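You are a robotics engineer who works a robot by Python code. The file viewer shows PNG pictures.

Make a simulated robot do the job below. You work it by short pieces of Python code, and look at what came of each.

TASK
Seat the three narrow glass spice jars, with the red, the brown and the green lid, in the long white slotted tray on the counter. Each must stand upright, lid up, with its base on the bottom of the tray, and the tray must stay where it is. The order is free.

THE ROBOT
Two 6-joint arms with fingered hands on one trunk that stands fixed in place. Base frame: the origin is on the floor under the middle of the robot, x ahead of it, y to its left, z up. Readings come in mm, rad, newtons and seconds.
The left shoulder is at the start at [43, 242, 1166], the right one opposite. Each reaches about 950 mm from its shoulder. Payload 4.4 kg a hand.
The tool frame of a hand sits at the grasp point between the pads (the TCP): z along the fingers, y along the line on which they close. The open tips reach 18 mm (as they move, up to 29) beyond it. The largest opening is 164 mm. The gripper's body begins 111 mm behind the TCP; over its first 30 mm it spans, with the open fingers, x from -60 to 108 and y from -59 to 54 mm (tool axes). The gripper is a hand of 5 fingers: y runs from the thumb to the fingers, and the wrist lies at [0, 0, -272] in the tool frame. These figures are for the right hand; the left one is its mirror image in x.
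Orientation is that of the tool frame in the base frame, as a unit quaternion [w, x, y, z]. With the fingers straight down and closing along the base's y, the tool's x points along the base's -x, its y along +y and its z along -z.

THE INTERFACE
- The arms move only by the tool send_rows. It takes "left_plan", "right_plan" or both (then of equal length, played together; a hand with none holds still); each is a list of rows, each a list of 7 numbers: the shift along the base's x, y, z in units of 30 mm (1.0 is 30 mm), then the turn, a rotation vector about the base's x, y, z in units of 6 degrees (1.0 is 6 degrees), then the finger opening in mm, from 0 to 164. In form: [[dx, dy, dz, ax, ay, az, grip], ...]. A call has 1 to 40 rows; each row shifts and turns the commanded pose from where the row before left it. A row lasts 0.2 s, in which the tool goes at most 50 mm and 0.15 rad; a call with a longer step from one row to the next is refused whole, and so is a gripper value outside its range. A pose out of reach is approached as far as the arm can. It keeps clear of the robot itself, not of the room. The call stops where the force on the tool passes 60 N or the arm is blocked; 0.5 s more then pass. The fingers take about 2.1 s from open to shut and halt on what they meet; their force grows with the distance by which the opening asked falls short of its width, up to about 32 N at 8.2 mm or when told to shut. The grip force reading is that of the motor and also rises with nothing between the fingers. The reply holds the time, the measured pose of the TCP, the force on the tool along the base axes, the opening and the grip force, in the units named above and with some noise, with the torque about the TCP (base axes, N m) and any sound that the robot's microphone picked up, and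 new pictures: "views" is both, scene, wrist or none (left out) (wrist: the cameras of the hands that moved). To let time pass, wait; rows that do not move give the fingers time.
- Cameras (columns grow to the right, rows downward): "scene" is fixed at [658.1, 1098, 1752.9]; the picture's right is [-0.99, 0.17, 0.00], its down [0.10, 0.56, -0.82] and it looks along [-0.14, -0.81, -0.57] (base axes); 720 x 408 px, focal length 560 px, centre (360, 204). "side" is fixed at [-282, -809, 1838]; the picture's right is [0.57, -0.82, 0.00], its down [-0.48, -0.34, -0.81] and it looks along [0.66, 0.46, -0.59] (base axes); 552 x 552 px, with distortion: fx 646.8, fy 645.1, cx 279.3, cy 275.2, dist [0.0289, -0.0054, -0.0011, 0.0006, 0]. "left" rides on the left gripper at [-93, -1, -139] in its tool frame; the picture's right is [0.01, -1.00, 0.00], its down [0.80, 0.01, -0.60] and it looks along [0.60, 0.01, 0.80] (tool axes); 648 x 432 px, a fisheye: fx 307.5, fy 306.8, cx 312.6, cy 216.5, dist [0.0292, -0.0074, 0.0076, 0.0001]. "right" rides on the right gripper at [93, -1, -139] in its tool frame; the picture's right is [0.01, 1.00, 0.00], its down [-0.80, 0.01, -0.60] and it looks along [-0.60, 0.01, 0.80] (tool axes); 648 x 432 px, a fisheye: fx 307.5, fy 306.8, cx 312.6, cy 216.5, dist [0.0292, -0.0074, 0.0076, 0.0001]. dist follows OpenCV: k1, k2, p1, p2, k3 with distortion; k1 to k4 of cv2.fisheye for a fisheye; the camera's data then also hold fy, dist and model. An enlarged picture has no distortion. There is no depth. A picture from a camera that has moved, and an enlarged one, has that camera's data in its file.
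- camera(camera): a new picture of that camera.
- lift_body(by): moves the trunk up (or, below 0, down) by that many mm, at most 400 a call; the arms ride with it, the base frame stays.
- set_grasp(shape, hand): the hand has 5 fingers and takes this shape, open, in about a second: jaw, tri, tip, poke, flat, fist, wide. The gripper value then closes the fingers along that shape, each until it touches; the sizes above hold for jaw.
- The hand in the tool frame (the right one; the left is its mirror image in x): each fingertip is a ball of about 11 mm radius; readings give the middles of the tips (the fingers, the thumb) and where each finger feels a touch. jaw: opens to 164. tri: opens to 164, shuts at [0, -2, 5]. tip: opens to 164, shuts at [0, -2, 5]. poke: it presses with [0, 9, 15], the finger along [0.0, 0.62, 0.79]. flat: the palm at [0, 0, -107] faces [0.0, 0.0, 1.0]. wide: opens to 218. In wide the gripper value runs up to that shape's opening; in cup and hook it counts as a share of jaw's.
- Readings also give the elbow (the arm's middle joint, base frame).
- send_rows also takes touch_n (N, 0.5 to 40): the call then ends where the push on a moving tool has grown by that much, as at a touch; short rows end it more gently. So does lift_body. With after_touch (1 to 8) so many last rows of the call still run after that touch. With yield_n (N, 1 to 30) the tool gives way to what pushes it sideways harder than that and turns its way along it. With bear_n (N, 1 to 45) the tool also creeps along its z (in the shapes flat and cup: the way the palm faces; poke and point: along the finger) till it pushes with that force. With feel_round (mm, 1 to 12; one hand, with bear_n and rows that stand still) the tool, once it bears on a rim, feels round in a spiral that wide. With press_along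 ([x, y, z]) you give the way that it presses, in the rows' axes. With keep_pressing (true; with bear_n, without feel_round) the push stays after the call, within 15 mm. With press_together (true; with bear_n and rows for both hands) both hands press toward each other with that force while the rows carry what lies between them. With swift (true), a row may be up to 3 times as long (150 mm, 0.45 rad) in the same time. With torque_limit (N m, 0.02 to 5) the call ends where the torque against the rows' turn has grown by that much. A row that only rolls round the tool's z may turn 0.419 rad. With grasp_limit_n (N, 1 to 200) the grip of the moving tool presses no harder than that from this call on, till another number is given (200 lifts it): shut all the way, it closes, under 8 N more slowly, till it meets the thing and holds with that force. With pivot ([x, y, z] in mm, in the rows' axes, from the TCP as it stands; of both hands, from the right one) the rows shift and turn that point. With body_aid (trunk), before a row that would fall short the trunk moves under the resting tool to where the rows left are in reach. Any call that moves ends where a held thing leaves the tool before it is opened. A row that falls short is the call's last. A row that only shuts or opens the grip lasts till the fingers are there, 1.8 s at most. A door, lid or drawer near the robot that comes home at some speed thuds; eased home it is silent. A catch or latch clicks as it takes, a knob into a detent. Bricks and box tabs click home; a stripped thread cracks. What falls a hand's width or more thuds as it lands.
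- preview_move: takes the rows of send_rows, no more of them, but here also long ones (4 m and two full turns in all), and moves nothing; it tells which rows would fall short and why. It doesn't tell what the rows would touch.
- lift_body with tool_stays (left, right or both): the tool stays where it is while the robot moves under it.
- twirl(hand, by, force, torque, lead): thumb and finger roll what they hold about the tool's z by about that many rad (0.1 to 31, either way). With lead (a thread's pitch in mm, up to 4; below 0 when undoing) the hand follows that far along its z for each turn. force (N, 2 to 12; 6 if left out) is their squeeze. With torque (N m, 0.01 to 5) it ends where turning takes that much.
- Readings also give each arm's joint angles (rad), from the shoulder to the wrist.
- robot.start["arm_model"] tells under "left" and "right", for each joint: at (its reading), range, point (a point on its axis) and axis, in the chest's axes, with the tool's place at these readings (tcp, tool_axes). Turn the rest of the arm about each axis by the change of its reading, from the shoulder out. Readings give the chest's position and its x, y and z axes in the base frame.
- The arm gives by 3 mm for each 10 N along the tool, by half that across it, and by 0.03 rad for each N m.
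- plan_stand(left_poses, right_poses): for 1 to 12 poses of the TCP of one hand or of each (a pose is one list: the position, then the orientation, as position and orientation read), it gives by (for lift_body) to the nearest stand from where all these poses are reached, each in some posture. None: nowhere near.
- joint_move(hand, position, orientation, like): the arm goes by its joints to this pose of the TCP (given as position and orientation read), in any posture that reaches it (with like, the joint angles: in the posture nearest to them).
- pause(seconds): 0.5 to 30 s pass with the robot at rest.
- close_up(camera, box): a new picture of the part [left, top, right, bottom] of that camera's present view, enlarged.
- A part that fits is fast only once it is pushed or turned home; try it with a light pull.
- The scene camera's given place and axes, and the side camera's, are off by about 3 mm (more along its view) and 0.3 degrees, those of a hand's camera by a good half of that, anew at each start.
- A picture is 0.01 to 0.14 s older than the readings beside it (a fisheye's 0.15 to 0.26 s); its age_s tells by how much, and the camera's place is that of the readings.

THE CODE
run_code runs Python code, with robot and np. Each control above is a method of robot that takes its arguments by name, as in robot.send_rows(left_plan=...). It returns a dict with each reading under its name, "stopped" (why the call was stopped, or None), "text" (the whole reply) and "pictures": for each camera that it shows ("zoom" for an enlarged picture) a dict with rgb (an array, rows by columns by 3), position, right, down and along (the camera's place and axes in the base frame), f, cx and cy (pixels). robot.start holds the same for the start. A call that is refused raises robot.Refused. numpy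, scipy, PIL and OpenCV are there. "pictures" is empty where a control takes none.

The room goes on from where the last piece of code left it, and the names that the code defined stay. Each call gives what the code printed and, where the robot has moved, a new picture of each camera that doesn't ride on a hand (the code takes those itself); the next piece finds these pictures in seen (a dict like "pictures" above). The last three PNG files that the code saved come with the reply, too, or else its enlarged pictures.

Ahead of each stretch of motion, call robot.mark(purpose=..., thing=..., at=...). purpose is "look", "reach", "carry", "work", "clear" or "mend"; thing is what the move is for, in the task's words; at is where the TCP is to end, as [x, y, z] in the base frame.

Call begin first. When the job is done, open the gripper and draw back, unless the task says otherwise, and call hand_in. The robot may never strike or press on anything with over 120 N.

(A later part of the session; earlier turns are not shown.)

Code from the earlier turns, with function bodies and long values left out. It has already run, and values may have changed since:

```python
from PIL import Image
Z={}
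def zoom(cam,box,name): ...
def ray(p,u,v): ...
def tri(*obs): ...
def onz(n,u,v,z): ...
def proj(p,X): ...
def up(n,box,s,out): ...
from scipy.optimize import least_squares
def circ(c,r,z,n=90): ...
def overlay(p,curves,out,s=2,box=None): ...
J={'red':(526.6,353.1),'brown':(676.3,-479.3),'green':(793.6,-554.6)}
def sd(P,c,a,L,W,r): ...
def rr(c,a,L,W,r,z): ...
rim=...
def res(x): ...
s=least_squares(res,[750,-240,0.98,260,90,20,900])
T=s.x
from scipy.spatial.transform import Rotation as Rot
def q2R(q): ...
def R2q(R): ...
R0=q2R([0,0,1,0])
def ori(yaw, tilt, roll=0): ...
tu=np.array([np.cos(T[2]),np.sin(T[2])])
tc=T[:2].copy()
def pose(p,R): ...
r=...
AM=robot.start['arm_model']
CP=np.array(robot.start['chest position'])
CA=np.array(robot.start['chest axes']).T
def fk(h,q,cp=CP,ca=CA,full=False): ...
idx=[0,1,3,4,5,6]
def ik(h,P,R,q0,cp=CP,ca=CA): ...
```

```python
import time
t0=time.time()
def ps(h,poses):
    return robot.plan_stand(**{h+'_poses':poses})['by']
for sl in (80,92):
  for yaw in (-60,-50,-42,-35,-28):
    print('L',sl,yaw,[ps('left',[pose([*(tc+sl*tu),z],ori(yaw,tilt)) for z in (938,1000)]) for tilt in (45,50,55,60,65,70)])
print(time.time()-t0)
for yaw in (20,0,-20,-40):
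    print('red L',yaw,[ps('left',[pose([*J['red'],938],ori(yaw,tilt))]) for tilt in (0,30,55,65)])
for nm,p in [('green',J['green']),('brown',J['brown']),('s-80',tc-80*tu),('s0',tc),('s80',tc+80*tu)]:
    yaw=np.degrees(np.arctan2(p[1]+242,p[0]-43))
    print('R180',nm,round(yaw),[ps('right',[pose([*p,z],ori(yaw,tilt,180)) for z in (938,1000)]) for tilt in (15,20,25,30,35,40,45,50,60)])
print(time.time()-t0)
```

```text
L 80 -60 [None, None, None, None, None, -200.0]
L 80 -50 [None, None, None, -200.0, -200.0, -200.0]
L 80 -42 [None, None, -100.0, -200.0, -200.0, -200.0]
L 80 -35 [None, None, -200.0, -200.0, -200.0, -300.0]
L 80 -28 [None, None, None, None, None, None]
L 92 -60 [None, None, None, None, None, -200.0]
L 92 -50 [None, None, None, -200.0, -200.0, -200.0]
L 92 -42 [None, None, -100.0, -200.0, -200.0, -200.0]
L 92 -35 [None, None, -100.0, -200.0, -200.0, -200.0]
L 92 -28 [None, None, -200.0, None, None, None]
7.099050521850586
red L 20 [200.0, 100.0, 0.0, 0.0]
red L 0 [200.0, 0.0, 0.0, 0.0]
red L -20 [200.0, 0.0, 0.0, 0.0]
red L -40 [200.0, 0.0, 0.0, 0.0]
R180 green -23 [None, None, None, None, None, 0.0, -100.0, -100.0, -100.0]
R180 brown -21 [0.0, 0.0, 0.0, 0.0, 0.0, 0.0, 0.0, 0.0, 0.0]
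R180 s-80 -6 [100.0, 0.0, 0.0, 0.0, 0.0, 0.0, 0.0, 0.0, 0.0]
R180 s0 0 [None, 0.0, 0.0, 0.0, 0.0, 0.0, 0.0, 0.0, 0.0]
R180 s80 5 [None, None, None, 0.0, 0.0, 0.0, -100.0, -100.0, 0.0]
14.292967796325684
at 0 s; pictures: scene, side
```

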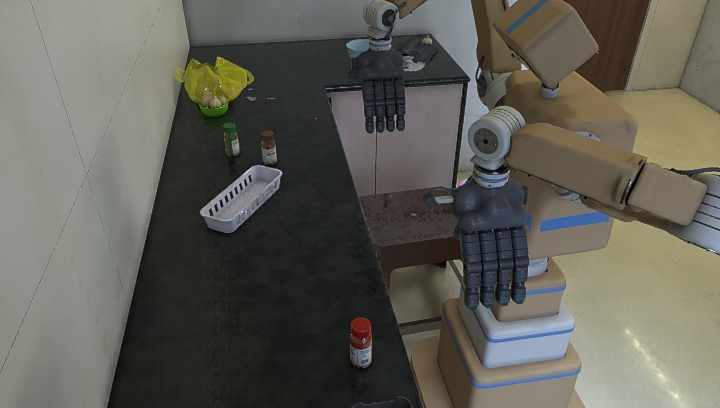

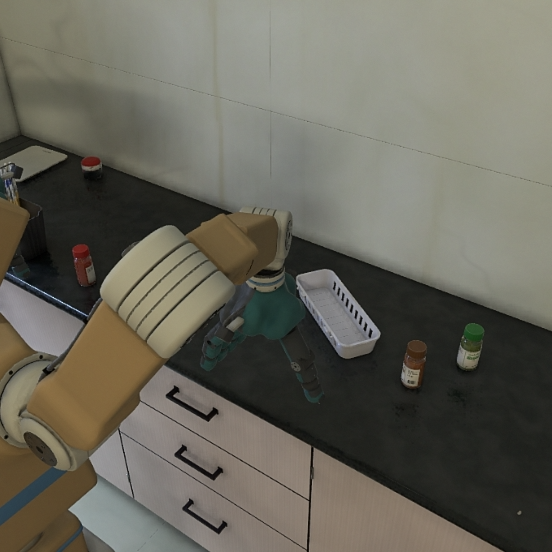

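```python
np.set_printoptions(suppress=True,precision=3,linewidth=160)
rng=np.random.default_rng(0)
def allik(h,P,R,cp=CP,ca=CA,n=14):
    rg=np.array(AM[h]['range']);S=[]
    for i in range(n):
        q,e=ik(h,np.array(P,float),R,rng.uniform(rg[:,0],rg[:,1]),cp,ca)
        if e<1 and not any(np.abs(q-s).max()<0.05 for s in S): S.append(q)
    return S
for nm,h,p,R in [('brown30','right',[*J['brown'],938],ori(-21,30,180)),('s0 30','right',[*tc,938],ori(0,30,180)),('green40','right',[*J['green'],938],ori(-23,40,180)),('green45','right',[*J['green'],938],ori(-23,45,180)),('red55','left',[*J['red'],938],ori(0,55))]:
    print(nm)
    for q in allik(h,p,R): print('   ',q,fk(h,q,full=True)[2][3].round(0))
cur=dict(robot.start)
def rows_to(P0,Ra,P1,Rb,g,n):
    d=(np.array(P1)-np.array(P0))/n/30;a=np.degrees((Rb*Ra.inv()).as_rotvec())/n/6
    return [[*map(float,d),*map(float,a),float(g)] for _ in range(n)]
r=robot.preview_move(right_plan=rows_to(cur['right_position'],q2R(cur['right_orientation']),[640,-465,1030],ori(-21,30,180),100,25));print(r['text'])
r=robot.preview_move(right_plan=rows_to(cur['right_position'],q2R(cur['right_orientation']),[640,-465,1030],ori(-21,30,0),100,25));print(r['text'])
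r=robot.preview_move(left_plan=rows_to(cur['left_position'],q2R(cur['left_orientation']),[460,353,1000],ori(0,55,0),100,25));print(r['text'])
Z['scene0']=robot.start['pictures']['scene'];Z['side0']=robot.start['pictures']['side']
print('edge',[onz('scene0',u,v,847) for u,v in [(326,92),(360,205),(385,290),(410,370)]])
print('wall',[onz('scene0',u,v,847) for u,v in [(190,47),(160,175),(110,400)]])
print('holder',onz('d3',128,365,847),onz('d3',80,385,847))
```

```text
brown30
    [ 0.728  0.791  0.     1.517 -2.576  1.719 -1.111] [ 271. -463. 1004.]
    [ 0.729  0.791  0.     1.517  0.566 -1.719  2.031] [ 271. -463. 1004.]
s0 30
    [ 0.968  0.328  0.     1.359  0.281 -1.731  1.772] [ 352. -301.  993.]
    [ 0.967  0.328  0.     1.359 -2.861  1.731 -1.37 ] [ 352. -301.  993.]
green40
    [ 0.953  0.729  0.     0.956  0.409 -1.279  1.831] [ 325. -428. 1048.]
    [ 0.953  0.729  0.     0.957 -2.733  1.279 -1.31 ] [ 325. -428. 1048.]
green45
    [ 0.871  0.731  0.     1.071  0.389 -1.221  1.883] [ 309. -436. 1026.]
    [ 0.871  0.731  0.     1.071 -2.753  1.221 -1.258] [ 309. -436. 1026.]
red55
    [ 0.026  1.057  0.     2.416  0.537 -1.22   2.345] [ 63. 550. 989.]
    [ 0.027  1.057  0.     2.416 -2.605  1.221 -0.797] [ 63. 550. 989.]
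right hand would fall short: row 1, 2, 3, 4, 5, 6, 7, 8, 9, 10, 11, 12, 13, 14, 15, 16, 17, 18, 19, 20, 21, 22, 23, 24, 25 (row 1: joint 2 at its end (1 is at the shoulder); short by 11.0 mm and 0.087 rad; another posture of the arm reaches the last pose; with body_aid the robot looks for a place from which the rows are in reach)
right fingertips at the last pose, as now bent (base frame): [[641.0, -567.0, 1046.0], [618.0, -558.0, 1032.0], [595.0, -550.0, 1018.0], [572.0, -541.0, 1004.0], [673.0, -377.0, 1028.0]]
right hand would fall short: row 4, 7, 10, 12, 14, 16, 18, 20, 22, 24 (row 4: joint 2 at its end (1 is at the shoulder); short by 7.0 mm and 0.017 rad; another posture of the arm reaches the last pose; with body_aid the robot looks for a place from which the rows are in reach)
right fingertips at the last pose, as now bent (base frame): [[638.0, -367.0, 1003.0], [662.0, -376.0, 1018.0], [684.0, -385.0, 1032.0], [708.0, -394.0, 1047.0], [604.0, -556.0, 1027.0]]
left hand would fall short: row 1, 3, 4, 5, 6, 10, 12, 13, 16, 18, 19, 24 (row 1: the arm can't take that pose from this posture; short by 3.0 mm and 0.017 rad; the last pose is in reach with the trunk moved by 150.0 mm; with body_aid the robot looks for a place from which the rows are in reach)
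left fingertips at the last pose, as now bent (base frame): [[487.0, 446.0, 1034.0], [470.0, 446.0, 1010.0], [454.0, 446.0, 987.0], [438.0, 446.0, 963.0], [460.0, 256.0, 1000.0]]
edge [array([  433.9, -1003.9,   847. ]), array([ 435.1, -193.9,  847. ]), array([437. , 159.4, 847. ]), array([435.3, 393.1, 847. ])]
wall [array([ 1013.1, -1649.2,   847. ]), array([1014.9, -459.1,  847. ]), array([1011. ,  364.6,  847. ])]
holder [554.2 549.7 847. ] [504.7 559.9 847. ]
at 0 s; pictures: scene, side
```

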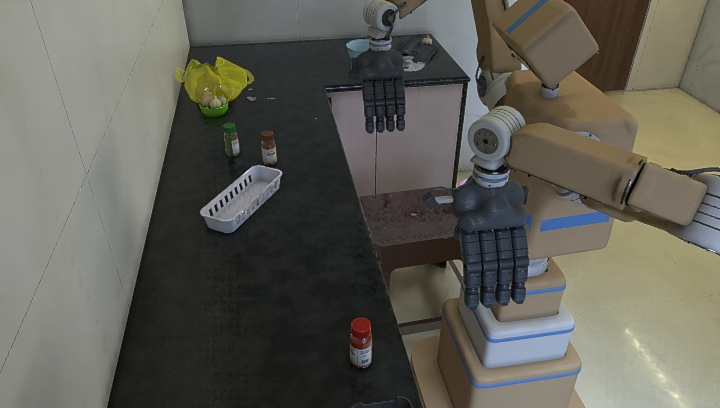

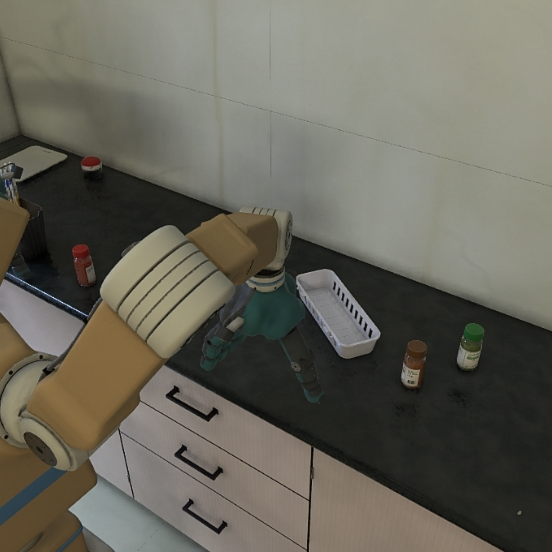

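```python
robot.mark(purpose='reach',thing='spice jar with the brown lid',at=[676,-479,940])
r=robot.set_grasp(shape='tri',hand='right');print(r['text']);cur.update(r)
P1=np.array([*J['brown'],940])-ori(-21,30,180).apply([0,0,90])
qa=np.array(cur['right_joint angles']);qb,e=ik('right',P1,ori(-21,30,180),[0.73,0.79,0,1.52,0.57,-1.72,2.03]);print(P1,qb,e)
for t in np.linspace(0,1,11):
    P,O,pts=fk('right',qa+(qb-qa)*t,full=True);print(round(t,1),P.round(0),O[:,2].round(2),pts[3].round(0))
p=robot.camera(camera='right')['pictures']['right'];Image.fromarray(p['rgb']).save('r.png')
zoom('side',[170,260,350,440],'h')
```

```text
time_s: 0.9
left_position: [297.4, 336.9, 1064.9]
left_orientation: [-0.002, 0.0, 1.0, 0.001]
left_contact_force: [-0.1, 0.8, 1.2]
left_moment: [0.01, 0.01, -0.02]
left_grip_width: 163.9
left_gripper_force: 0.0
left_shape: jaw
left_fingertips: [[-42.7, 93.1, 6.1], [-13.5, 93.2, 5.3], [14.6, 93.4, 5.9], [43.7, 92.5, 6.5], [-0.2, -97.3, 3.1]]
left_joint angles: [0.506, 1.958, 0.0, 2.353, -0.979, 1.613, -0.712]
left_elbow: [64.4, 565.2, 1311.1]
right_position: [351.6, -339.9, 1066.0]
right_orientation: [0.0, 0.0, 1.0, 0.0]
right_contact_force: [0.4, 0.3, -0.8]
right_moment: [0.0, 0.0, 0.01]
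right_grip_width: 163.9
right_gripper_force: 0.2
right_shape: tri
right_fingertips: [[43.2, 92.8, 7.8], [13.2, 92.9, 7.5], [-13.8, 93.0, 7.0], [-43.4, 92.7, 7.3], [0.1, -96.3, 4.3]]
right_joint angles: [0.101, 2.555, 0.0, 2.173, -0.658, 1.122, 1.955]
right_elbow: [57.1, -438.0, 1458.2]
trunk travel left (down, up): [-417.0, 325.0]
chest position: [17.3, 0.5, 1163.6]
chest axes: [[0.9987, 0.0, -0.0512], [0.0, 1.0, -0.0006], [0.0512, 0.0006, 0.9987]]
[ 634.289 -463.173 1017.942] [ 0.779  0.907  0.     1.69   0.711 -1.907  2.145] 6.045989506956639e-13
0.0 [ 348. -340. 1069.] [ 0.  0. -1.] [  57. -438. 1459.]
0.1 [ 439. -270. 1115.] [ 0.33  0.36 -0.87] [  50. -483. 1424.]
0.2 [ 517. -239. 1209.] [ 0.61  0.58 -0.54] [  50. -522. 1383.]
0.3 [ 573. -262. 1317.] [ 0.79  0.59 -0.14] [  57. -553. 1336.]
0.4 [ 610. -335. 1402.] [0.89 0.4  0.2 ] [  72. -574. 1286.]
0.5 [ 633. -436. 1434.] [0.93 0.09 0.36] [  95. -586. 1236.]
0.6 [ 651. -532. 1404.] [ 0.93 -0.22  0.31] [ 123. -587. 1188.]
0.7 [ 665. -592. 1321.] [ 0.9  -0.44  0.07] [ 157. -578. 1142.]
0.8 [ 673. -598. 1210.] [ 0.83 -0.49 -0.28] [ 193. -558. 1102.]
0.9 [ 665. -549. 1101.] [ 0.69 -0.38 -0.62] [ 231. -528. 1068.]
1.0 [ 634. -463. 1018.] [ 0.47 -0.18 -0.87] [ 269. -488. 1041.]
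h {'position': array([-282., -809., 1838.]), 'right': array([ 0.573, -0.82 ,  0.   ]), 'down': array([-0.483, -0.338, -0.808]), 'along': array([ 0.662,  0.463, -0.59 ]), 'f': 1979.7, 'cx': 334.9, 'cy': 46.6, 'age_s': 0.02, 'rgb': (552, 552, 3)}
at 1 s; pictures: scene, side, r.png, h.png
```

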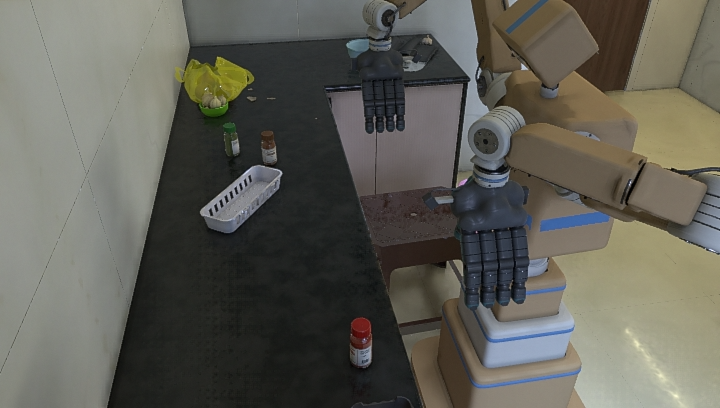

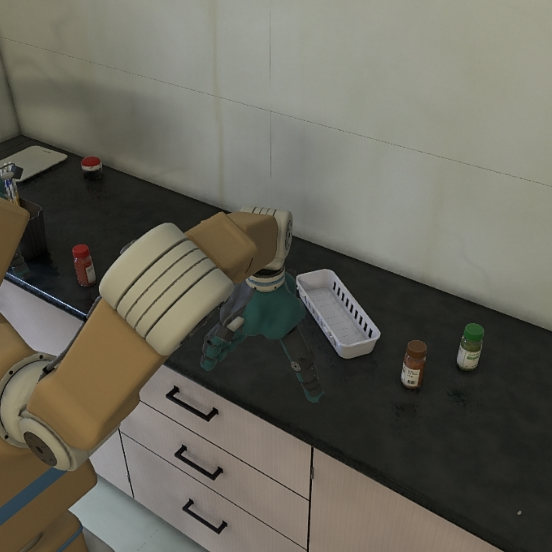

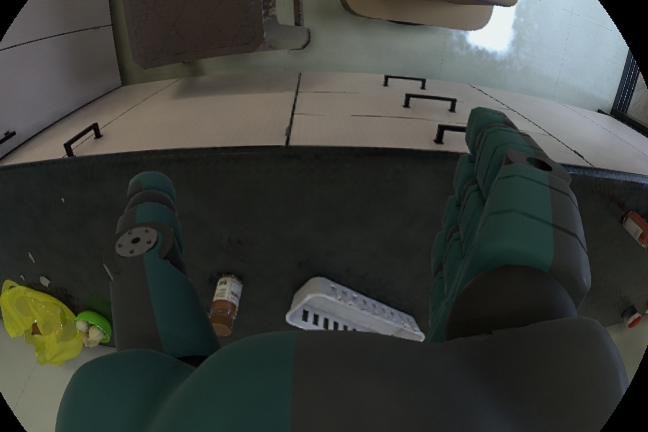

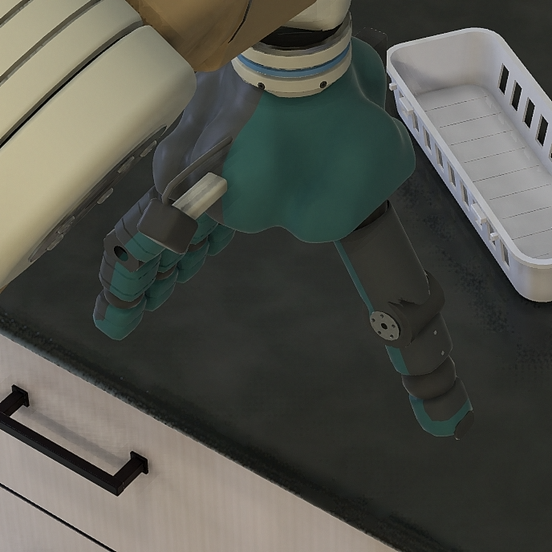

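```python
def show(r,h):
    cur.update({k:v for k,v in r.items() if k not in('pictures','text')})
    print('stopped:',r['stopped'],'t',r.get('time_s'))
    for k in ['position','orientation','contact_force','moment','grip_width','gripper_force','fingertips','joint angles','elbow']:
        print('  ',k,r.get(h+'_'+k))
    for k in r:
        if k not in robot.start: print('  +',k,r[k])
    print('   chest',r.get('chest position'))
def handpic(h,name):
    p=robot.camera(camera=h)['pictures'][h];Z[name]=p;Image.fromarray(p['rgb']).save(name+'.png');return p
Rb=ori(-21,40,180);P1=np.array([606,-452,1050.])
qb,e=ik('right',P1,Rb,[0.73,0.79,0,1.52,0.57,-1.72,2.03]);print(qb,e)
try:
    r=robot.joint_move(hand='right',position=P1.tolist(),orientation=R2q(Rb),like=qb.tolist());show(r,'right')
    p=handpic('right','r1')
    cs=[]
    for c in (J['brown'],J['green']): cs+=[circ(c,19,950),circ(c,21.5,848)]
    overlay(p,cs+[rr(T[:2],*T[2:])],'o.png')
except robot.Refused as ex: print('refused',ex)
```

```text
[ 0.667  1.029  0.     1.952  0.758 -1.832  2.31 ] 3.3056218014809153e-13
stopped: None t 7.5
   position [606.7, -450.7, 1051.1]
   orientation [0.062, 0.924, -0.17, 0.337]
   contact_force [-0.1, -0.7, -0.2]
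   moment [0.01, -0.01, -0.01]
   grip_width 163.9
   gripper_force 0.0
   fingertips [[43.2, 92.8, 7.8], [13.2, 92.9, 7.5], [-13.8, 93.0, 7.0], [-43.4, 92.7, 7.3], [0.1, -96.3, 4.3]]
   joint angles [0.66, 1.054, 0.0, 1.97, 0.782, -1.824, 2.328]
   elbow [221.2, -527.0, 1054.2]
   chest [18.3, -0.7, 1164.0]
at 7 s; pictures: scene, side, r1.png, o.png
```

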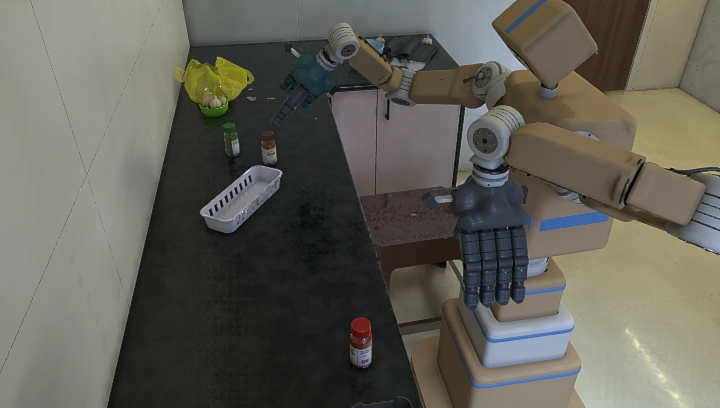

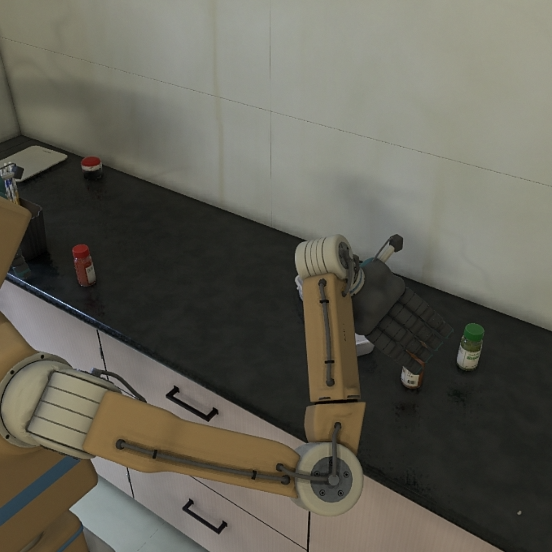

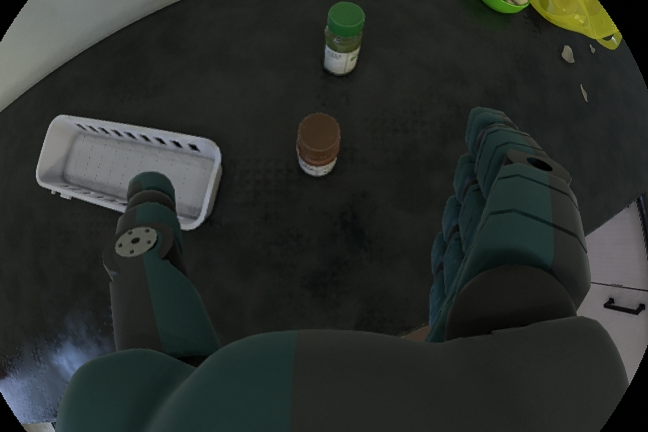

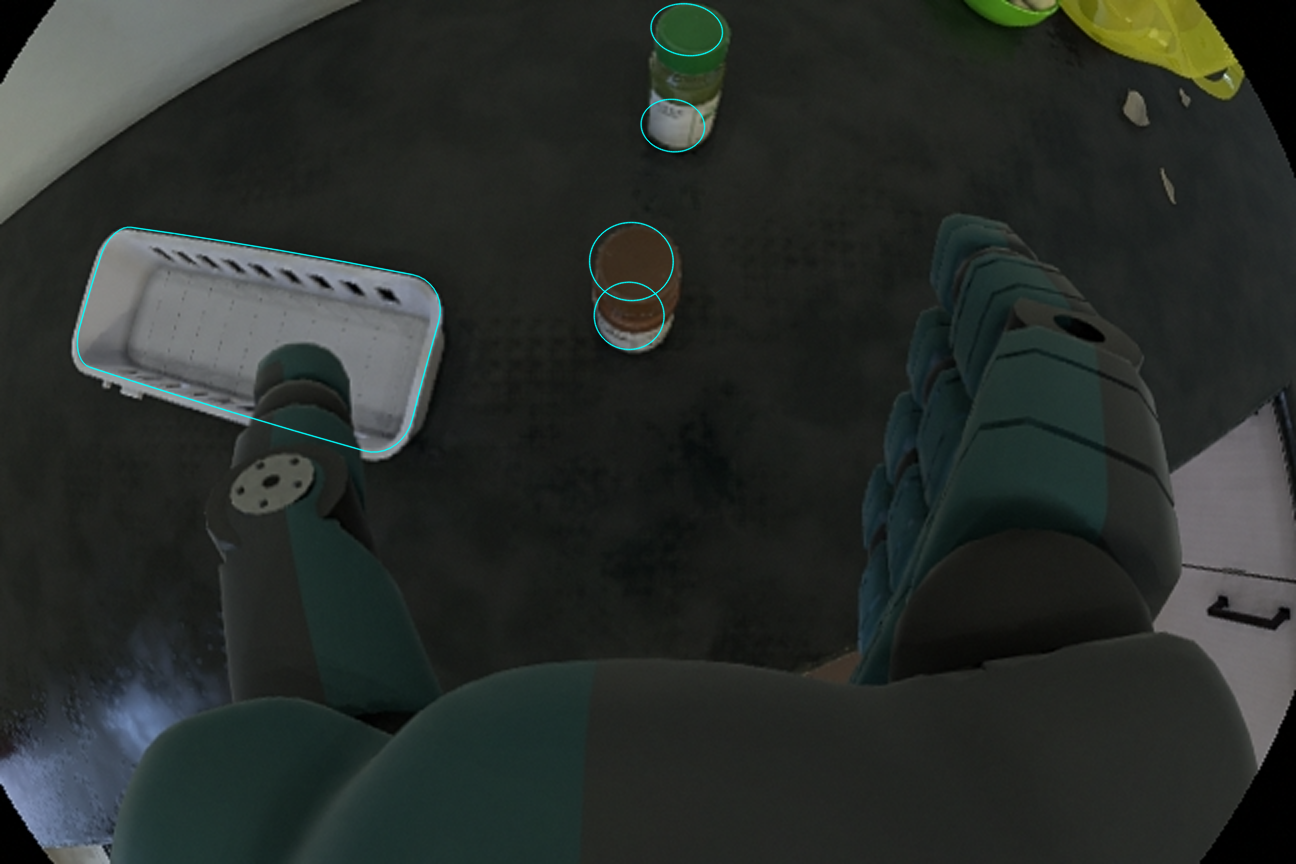

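```python
p=zoom('right',[270,90,370,190],'r1z')
overlay(p,[circ(J['brown'],19,950),circ(J['brown'],21.5,848)],'o1.png')
p=zoom('right',[300,0,390,90],'r1g')
overlay(p,[circ(J['green'],19,950),circ(J['green'],21.5,848)],'o2.png')
p=zoom('right',[25,90,235,240],'r1t')
overlay(p,[rr(T[:2],*T[2:])],'o3.png')
```

```text
r1z {'position': array([ 589.7, -443. , 1217.4]), 'right': array([-0.348, -0.937,  0.005]), 'down': array([-0.936,  0.347, -0.056]), 'along': array([ 0.05 , -0.025, -0.999]), 'f': 1833.6, 'cx': 275.9, 'cy': 806.7, 'age_s': 0.18, 'rgb': (648, 648, 3)}
r1g {'position': array([ 589.7, -443. , 1217.4]), 'right': array([-0.348, -0.937,  0.005]), 'down': array([-0.936,  0.347, -0.056]), 'along': array([ 0.05 , -0.025, -0.999]), 'f': 1536.4, 'cx': 126.5, 'cy': 1316.4, 'age_s': 0.18, 'rgb': (648, 648, 3)}
r1t {'position': array([ 589.7, -443. , 1217.4]), 'right': array([-0.348, -0.937,  0.005]), 'down': array([-0.936,  0.347, -0.056]), 'along': array([ 0.05 , -0.025, -0.999]), 'f': 565.2, 'cx': 793.6, 'cy': 468.8, 'age_s': 0.18, 'rgb': (648, 648, 3)}
at 7 s; pictures: o2.png, r1t.png, o3.png
```

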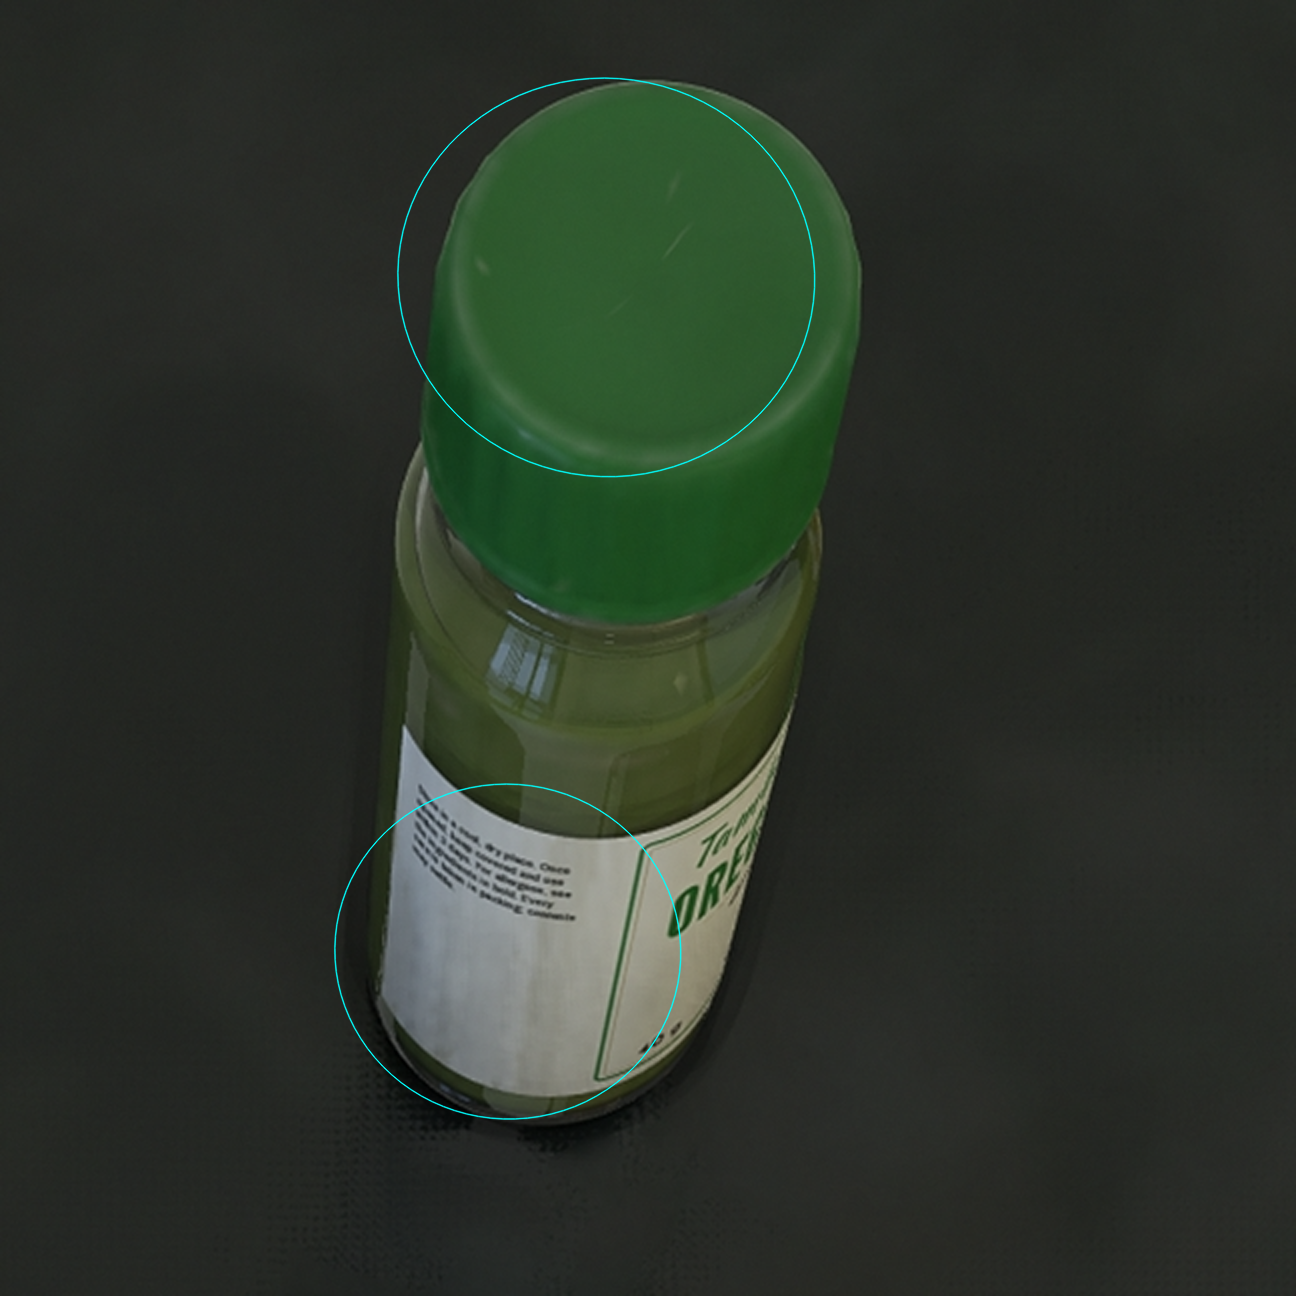

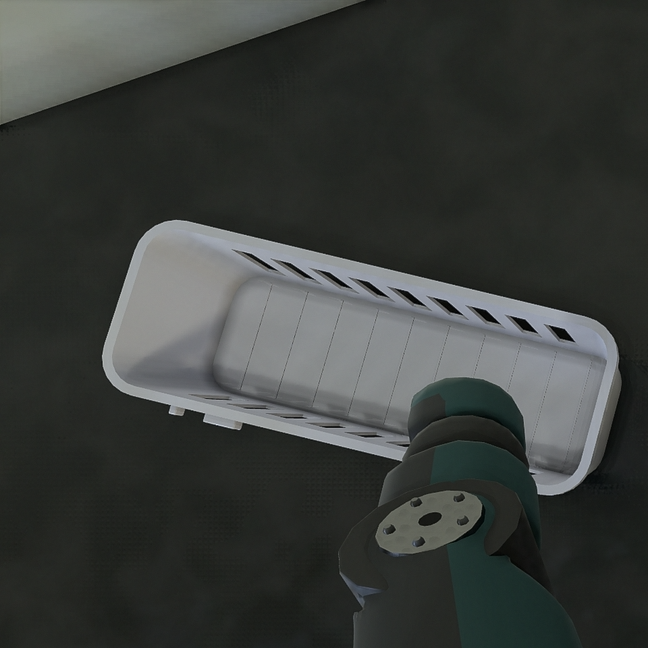

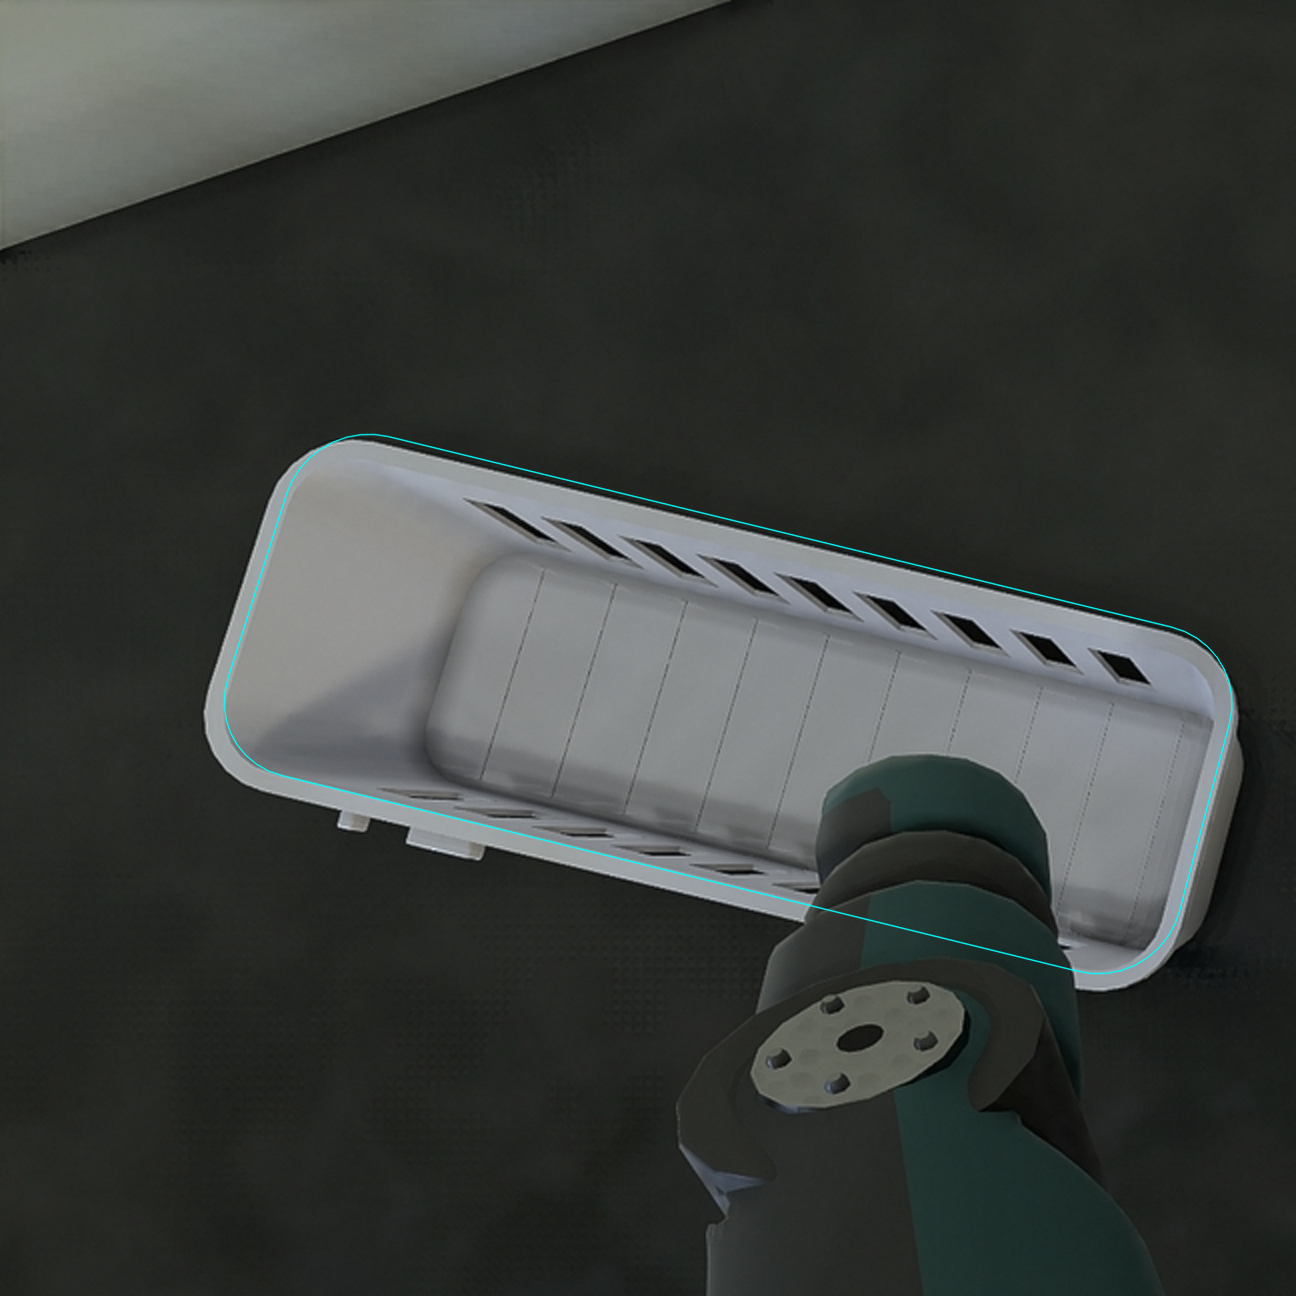

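```python
print('green',tri(('s4',218,71),('d5',424,120),('r1g',326,138)),onz('r1g',326,138,950))
print('peg',tri(('s3',352,281),('d4',69,147),('r1t',176,409)))
rim_h=[(103,358),(120,298),(141,240),(176,220),(300,247),(450,283),(590,317),(618,358),(605,415),(591,466),(552,495),(390,458),(270,431),(127,395)]
def res2(x):
    P=np.array([(lambda o,d:(o+d*(x[6]-o[2])/d[2])[:2])(*ray(Z['r1t'],u,v)) for u,v in rim_h])
    return list(sd(P,x[:2],*x[2:6]))
for z in (897,900,903):
    s=least_squares(lambda x:res2(np.r_[x,z]),T[:6]);print(z,s.x,np.abs(s.fun).max())
s=least_squares(lambda x:res(x)+res2(x),T);print(s.x,np.round(s.fun,1))
overlay(Z['r1z'],[circ(J['brown'],19,950),circ(J['brown'],21.5,848)],'o1.png')
```

```text
green (array([ 792.9, -556.4,  949.7]), [1.4, 1.9, 2.3]) [ 792.1 -558.6  950. ]
peg (array([ 762.3, -133. ,  894.2]), [1.8, 1.5, 1.9])
897 [ 752.282 -241.717    0.981  286.954  106.003   26.055] 0.5232481417255244
900 [ 750.76  -243.602    0.981  284.268  105.011   25.811] 0.5183489892229929
903 [ 749.237 -245.487    0.981  281.581  104.018   25.567] 0.5134496870291372
[ 753.612 -243.386    0.978  282.441  103.424   24.892  897.934] [ 2.5  1.7  0.7  0.4  0.8 -0.4 -2.7 -3.1 -2.9  0.1  0.2 -0.4 -1.4 -2.2 -2.7 -2.3 -2.2 -1.5 -1.1 -1.3 -0.3 -0.2 -0.6  0.1  0.6 -0.5  0.8 -0.1 -0.7 -2.1  2.8
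  1.6  0.9 -0.8 -0.9 -0.9 -0.7  1.4  2.1  2.3  3.   2.6  3.8  3.7]
at 7 s; pictures: o1.png
```

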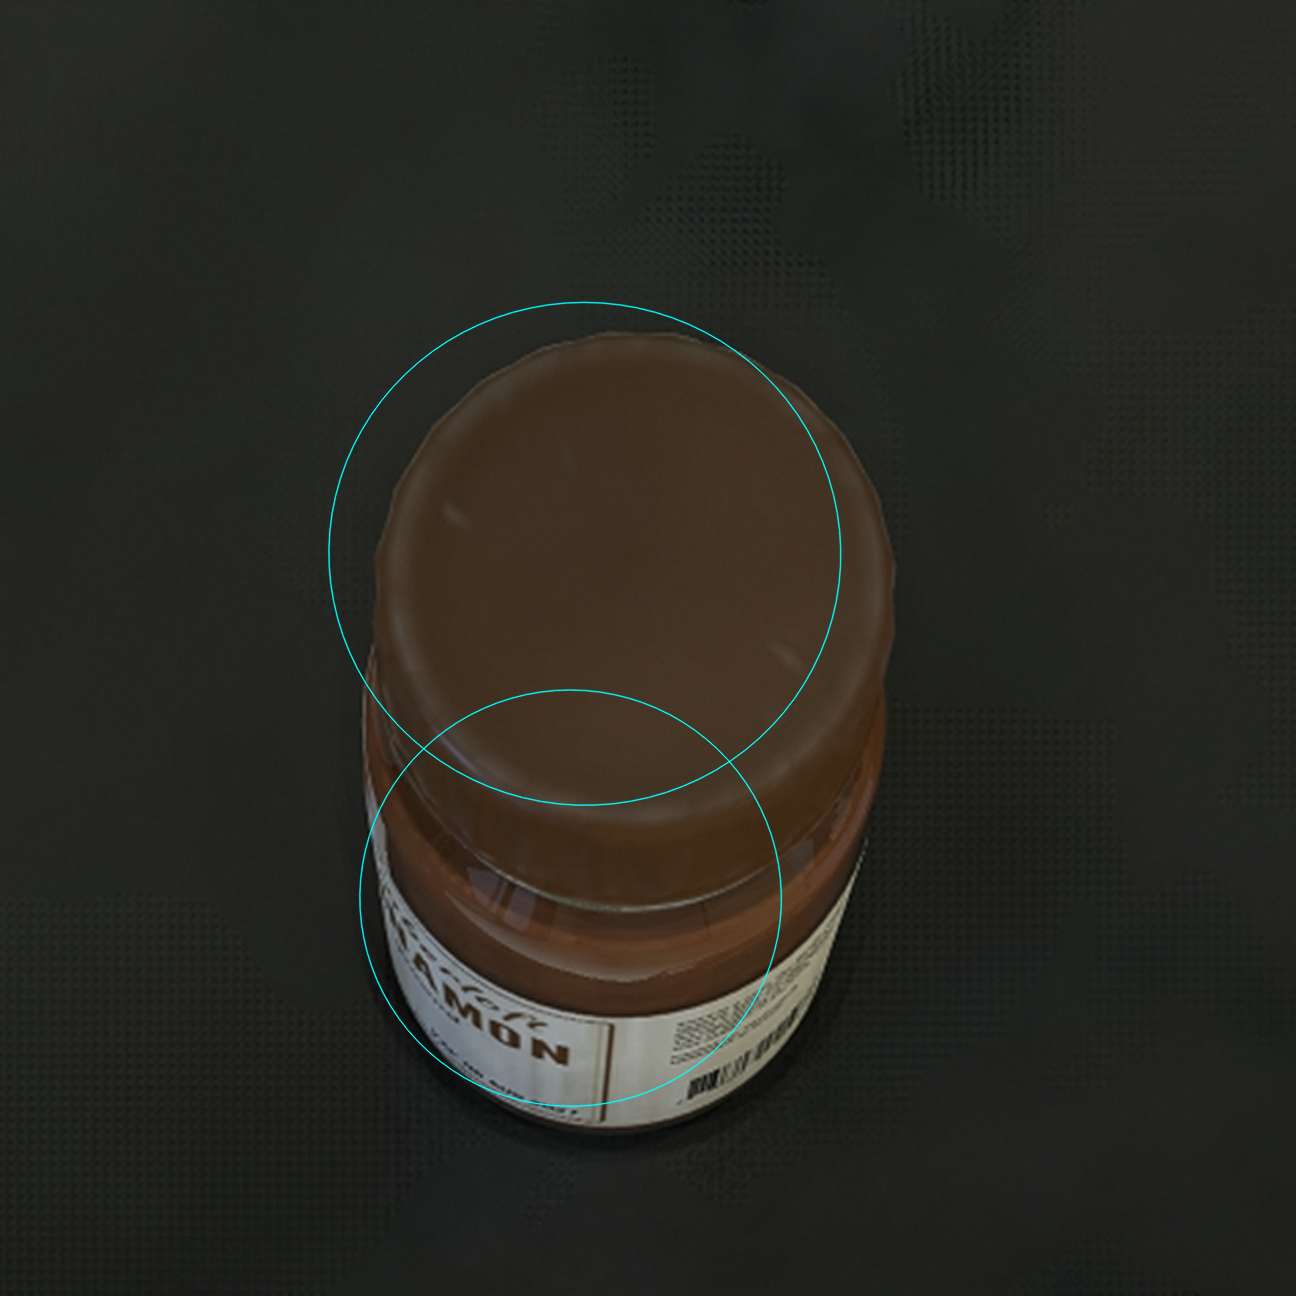

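```python
print(onz('r1z',317,291,952),onz('r1g',326,138,952))
from scipy.spatial.transform import Slerp
def path(h,wps,n,P0=None,Ra=None,g0=None,blend=25):
    """wps: list of (P,R,grip); corners rounded, eased speed; gives n rows"""
    P0=np.array(cur[h+'_position'] if P0 is None else P0,float);Ra=q2R(cur[h+'_orientation']) if Ra is None else Ra
    g0=wps[0][2] if g0 is None else g0
    Ps=np.array([P0]+[np.array(w[0],float) for w in wps]);Rs=Rot.concatenate([Ra]+[w[1] for w in wps]);G=np.array([g0]+[w[2] for w in wps],float)
    L=[max(np.linalg.norm(Ps[i+1]-Ps[i]),300*(Rs[i+1]*Rs[i].inv()).magnitude(),1e-3) for i in range(len(wps))]
    S=np.r_[0,np.cumsum(L)];sl=Slerp(S,Rs)
    t=np.linspace(0,1,n+1);e=0.25*t+0.75*(3*t**2-2*t**3);ss=np.clip(e*S[-1],0,S[-1])
    out=[]
    for s_ in ss:
        w=min(blend,s_,S[-1]-s_);k=np.linspace(s_-w,s_+w,11)
        out.append((np.array([np.interp(k,S,Ps[:,j]).mean() for j in range(3)]),sl(s_),float(np.interp(s_,S,G))))
    rows=[]
    for a,b in zip(out[:-1],out[1:]):
        d=b[0]-a[0];rv=(b[1]*a[1].inv()).as_rotvec()
        assert np.linalg.norm(d)<49.5 and np.linalg.norm(rv)<0.149,(d,rv)
        rows.append([*map(float,d/30),*map(float,np.degrees(rv)/6),b[2]])
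    return rows
def send(h,rows,**k):
    r=robot.send_rows(**{h+'_plan':rows},views='none',**k);show(r,h);return r
def prev(h,rows): print(robot.preview_move(**{h+'_plan':rows})['text'])
GP=np.array([0,-1.5,5])
Pg=np.array([673.8,-482,938])-Rb.apply(GP);print(Pg)
rows=path('right',[(Pg+[-14,5,35],Rb,85),(Pg,Rb,72)],10,g0=164)
prev('right',rows)
r=send('right',rows)
handpic('right','r2');zoom('scene',[225,95,325,175],'z')
```

```text
[ 672.2 -481.7  952. ] [ 790.6 -557.7  952. ]
[ 670.262 -482.249  941.83 ]
every row is in reach
right fingertips at the last pose, as now bent (base frame): [[671.0, -584.0, 963.0], [650.0, -576.0, 944.0], [630.0, -568.0, 926.0], [609.0, -560.0, 908.0], [707.0, -395.0, 938.0]]
stopped: None t 10.0
   position [668.8, -483.3, 941.6]
   orientation [0.061, 0.924, -0.173, 0.335]
   contact_force [-0.7, -1.0, -0.2]
   moment [0.0, 0.02, 0.02]
   grip_width 72.3
   gripper_force 0.0
   fingertips [[42.5, 46.8, 5.7], [14.0, 46.7, 5.7], [-14.4, 46.8, 5.8], [-42.8, 46.3, 5.4], [0.4, -50.5, 2.7]]
   joint angles [0.579, 0.841, 0.0, 1.719, 0.534, -1.587, 2.133]
   elbow [228.1, -486.4, 986.4]
  + right joints allow a turn about the tool's z of [0.873, -5.061]
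   chest [18.7, -0.7, 1164.0]
z {'position': array([ 658.1, 1098. , 1752.9]), 'right': array([-0.985,  0.17 ,  0.   ]), 'down': array([ 0.096,  0.559, -0.824]), 'along': array([-0.14 , -0.812, -0.567]), 'f': 2858.5, 'cx': 793.5, 'cy': 555.9, 'age_s': 0.035, 'rgb': (408, 720, 3)}
at 10 s; pictures: scene, side, r2.png, z.png
```

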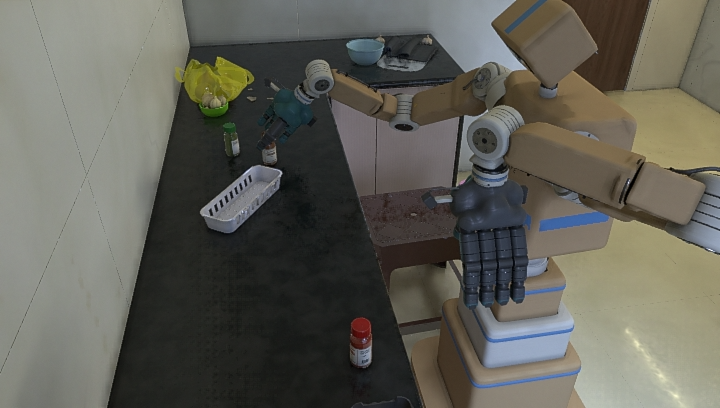

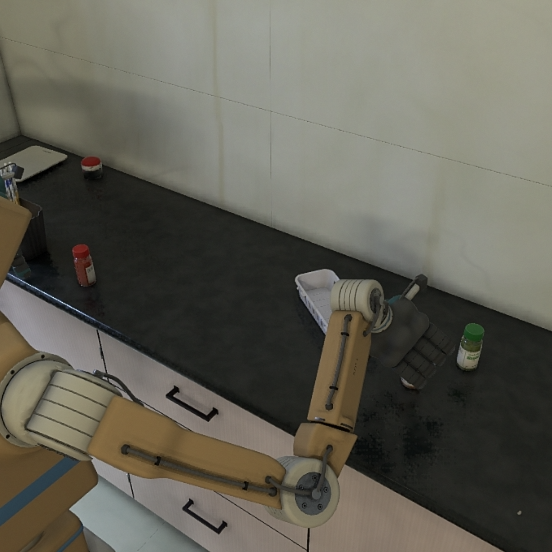

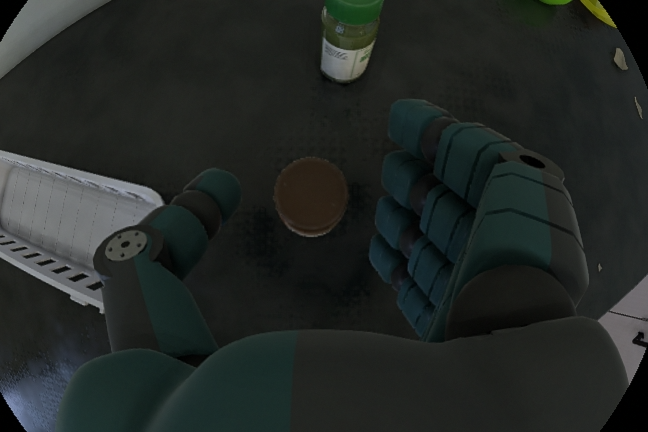

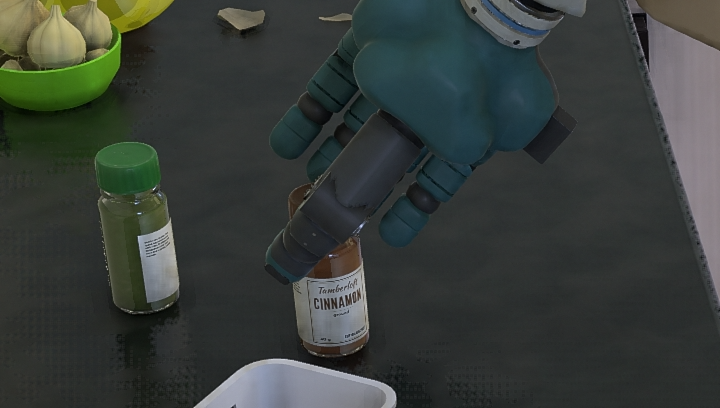

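```python
p=zoom('right',[261,145,361,245],'r2z')
Rc=q2R(cur['right_orientation']);Pc=np.array(cur['right_position'])
G=Pc+Rc.apply(GP);print(G)
overlay(p,[circ(G,19.5,951),circ(G,21.5,849),circ(G,1,951)],'o1.png',s=1)
print(tri(('r2',311,190),('r1z',317,291),('s4',477,125),('d5',136,207)),onz('r2',311,190,951))
```

```text
r2z {'position': array([ 653.8, -476.1, 1107.4]), 'right': array([-0.353, -0.935,  0.006]), 'down': array([-0.934,  0.353, -0.053]), 'along': array([ 0.047, -0.025, -0.999]), 'f': 1944.3, 'cx': 334.2, 'cy': 465.0, 'age_s': 0.182, 'rgb': (648, 648, 3)}
[ 672.332 -483.045  937.765]
(array([ 674.8, -481.8,  949.2]), [2.3, 1.6, 2.2, 2.6]) [ 674.2 -484.   951. ]
at 10 s; pictures: r2z.png, o1.png
```

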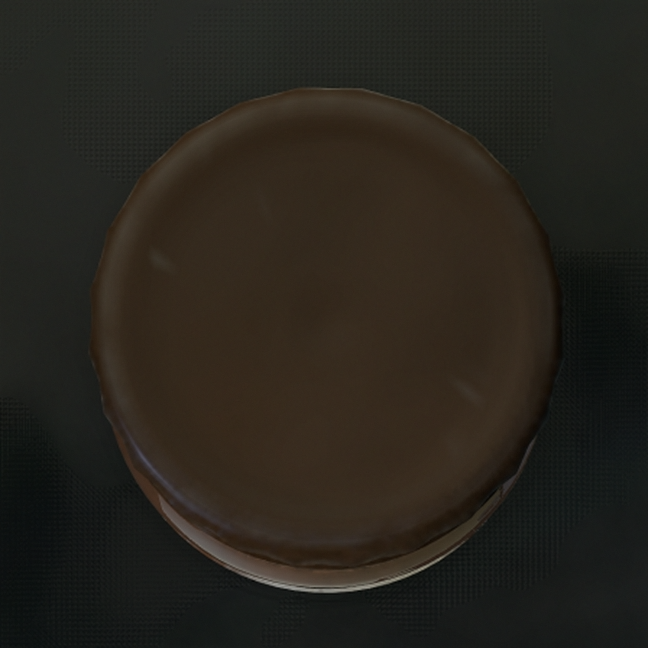

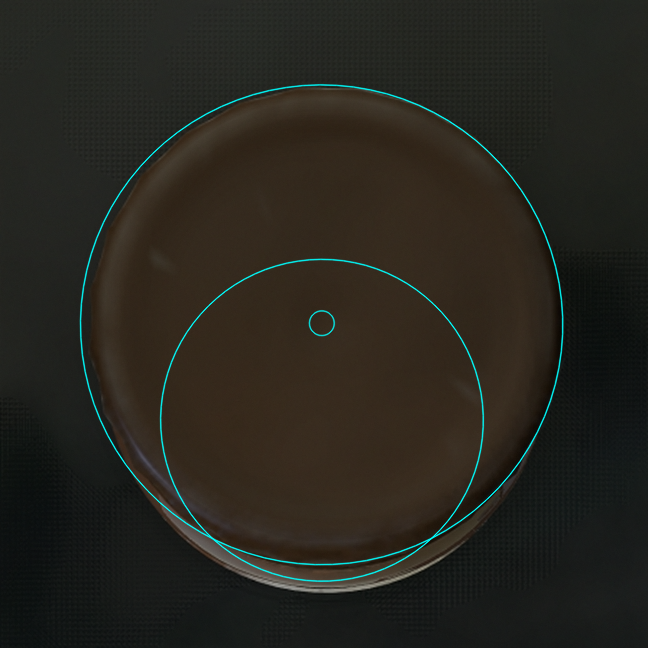

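```python
r=send('right',[[0,0,0,0,0,0,20.]],grasp_limit_n=14);print(r['text'])
handpic('right','r3');zoom('scene',[225,95,325,175],'z');zoom('side',[360,300,470,410],'z2')
```

```text
stopped: None t 11.8
   position [668.5, -483.5, 941.9]
   orientation [0.063, 0.924, -0.173, 0.334]
   contact_force [-0.4, -0.3, 0.4]
   moment [-0.09, 0.02, 0.0]
   grip_width 32.6
   gripper_force 13.8
   fingertips [[42.5, 26.5, 5.5], [14.3, 25.6, 5.8], [-13.3, 25.6, 7.1], [-43.3, 26.4, 6.0], [-0.7, -31.4, 2.7]]
   joint angles [0.579, 0.84, 0.0, 1.719, 0.531, -1.59, 2.131]
   elbow [224.9, -486.1, 986.7]
  + left_mean force [0.05, 0.02, 0.04]
  + right_mean force [-0.12, -0.18, 0.27]
  + right_touch [None, [9.8, 17.9, 1.7], [-14.3, 17.6, 9.0], None, [-1.7, -19.9, 3.1]]
  + right joints allow a turn about the tool's z of [0.873, -5.061]
   chest [18.6, -0.8, 1164.0]
time_s: 11.8
left_position: [298.9, 336.0, 1065.4]
left_orientation: [-0.002, 0.0, 1.0, 0.001]
left_contact_force: [-0.7, -0.1, 0.5]
left_mean force: [0.05, 0.02, 0.04]
left_moment: [-0.03, 0.02, 0.01]
left_grip_width: 163.9
left_gripper_force: 0.0
left_shape: jaw
left_fingertips: [[-42.7, 93.1, 6.1], [-13.5, 93.2, 5.3], [14.6, 93.4, 5.9], [43.7, 92.5, 6.5], [-0.2, -97.3, 3.1]]
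left_joint angles: [0.51, 1.957, 0.0, 2.354, -0.977, 1.613, -0.709]
left_elbow: [61.5, 564.4, 1313.6]
right_position: [668.5, -483.5, 941.9]
right_orientation: [0.063, 0.924, -0.173, 0.334]
right_contact_force: [-0.4, -0.3, 0.4]
right_mean force: [-0.12, -0.18, 0.27]
right_moment: [-0.09, 0.02, 0.0]
right_grip_width: 32.6
right_gripper_force: 13.8
right_shape: tri
right_fingertips: [[42.5, 26.5, 5.5], [14.3, 25.6, 5.8], [-13.3, 25.6, 7.1], [-43.3, 26.4, 6.0], [-0.7, -31.4, 2.7]]
right_touch: [-, [9.8, 17.9, 1.7], [-14.3, 17.6, 9.0], -, [-1.7, -19.9, 3.1]]
right_joint angles: [0.579, 0.84, 0.0, 1.719, 0.531, -1.59, 2.131]
right_elbow: [224.9, -486.1, 986.7]
right joints allow a turn about the tool's z of: [0.873, -5.061]
trunk travel left (down, up): [-417.0, 325.0]
chest position: [18.6, -0.8, 1164.0]
chest axes: [[0.9986, 0.0, -0.0526], [0.0, 1.0, 0.0001], [0.0526, -0.0001, 0.9986]]
z {'position': array([ 658.1, 1098. , 1752.9]), 'right': array([-0.985,  0.17 ,  0.   ]), 'down': array([ 0.096,  0.559, -0.824]), 'along': array([-0.14 , -0.812, -0.567]), 'f': 2858.5, 'cx': 793.5, 'cy': 555.9, 'age_s': 0.02, 'rgb': (408, 720, 3)}
z2 {'position': array([-282., -809., 1838.]), 'right': array([ 0.573, -0.82 ,  0.   ]), 'down': array([-0.483, -0.338, -0.808]), 'along': array([ 0.662,  0.463, -0.59 ]), 'f': 3241.6, 'cx': -402.6, 'cy': -124.5, 'age_s': 0.024, 'rgb': (552, 552, 3)}
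at 12 s; pictures: scene, side, r3.png, z.png, z2.png
```

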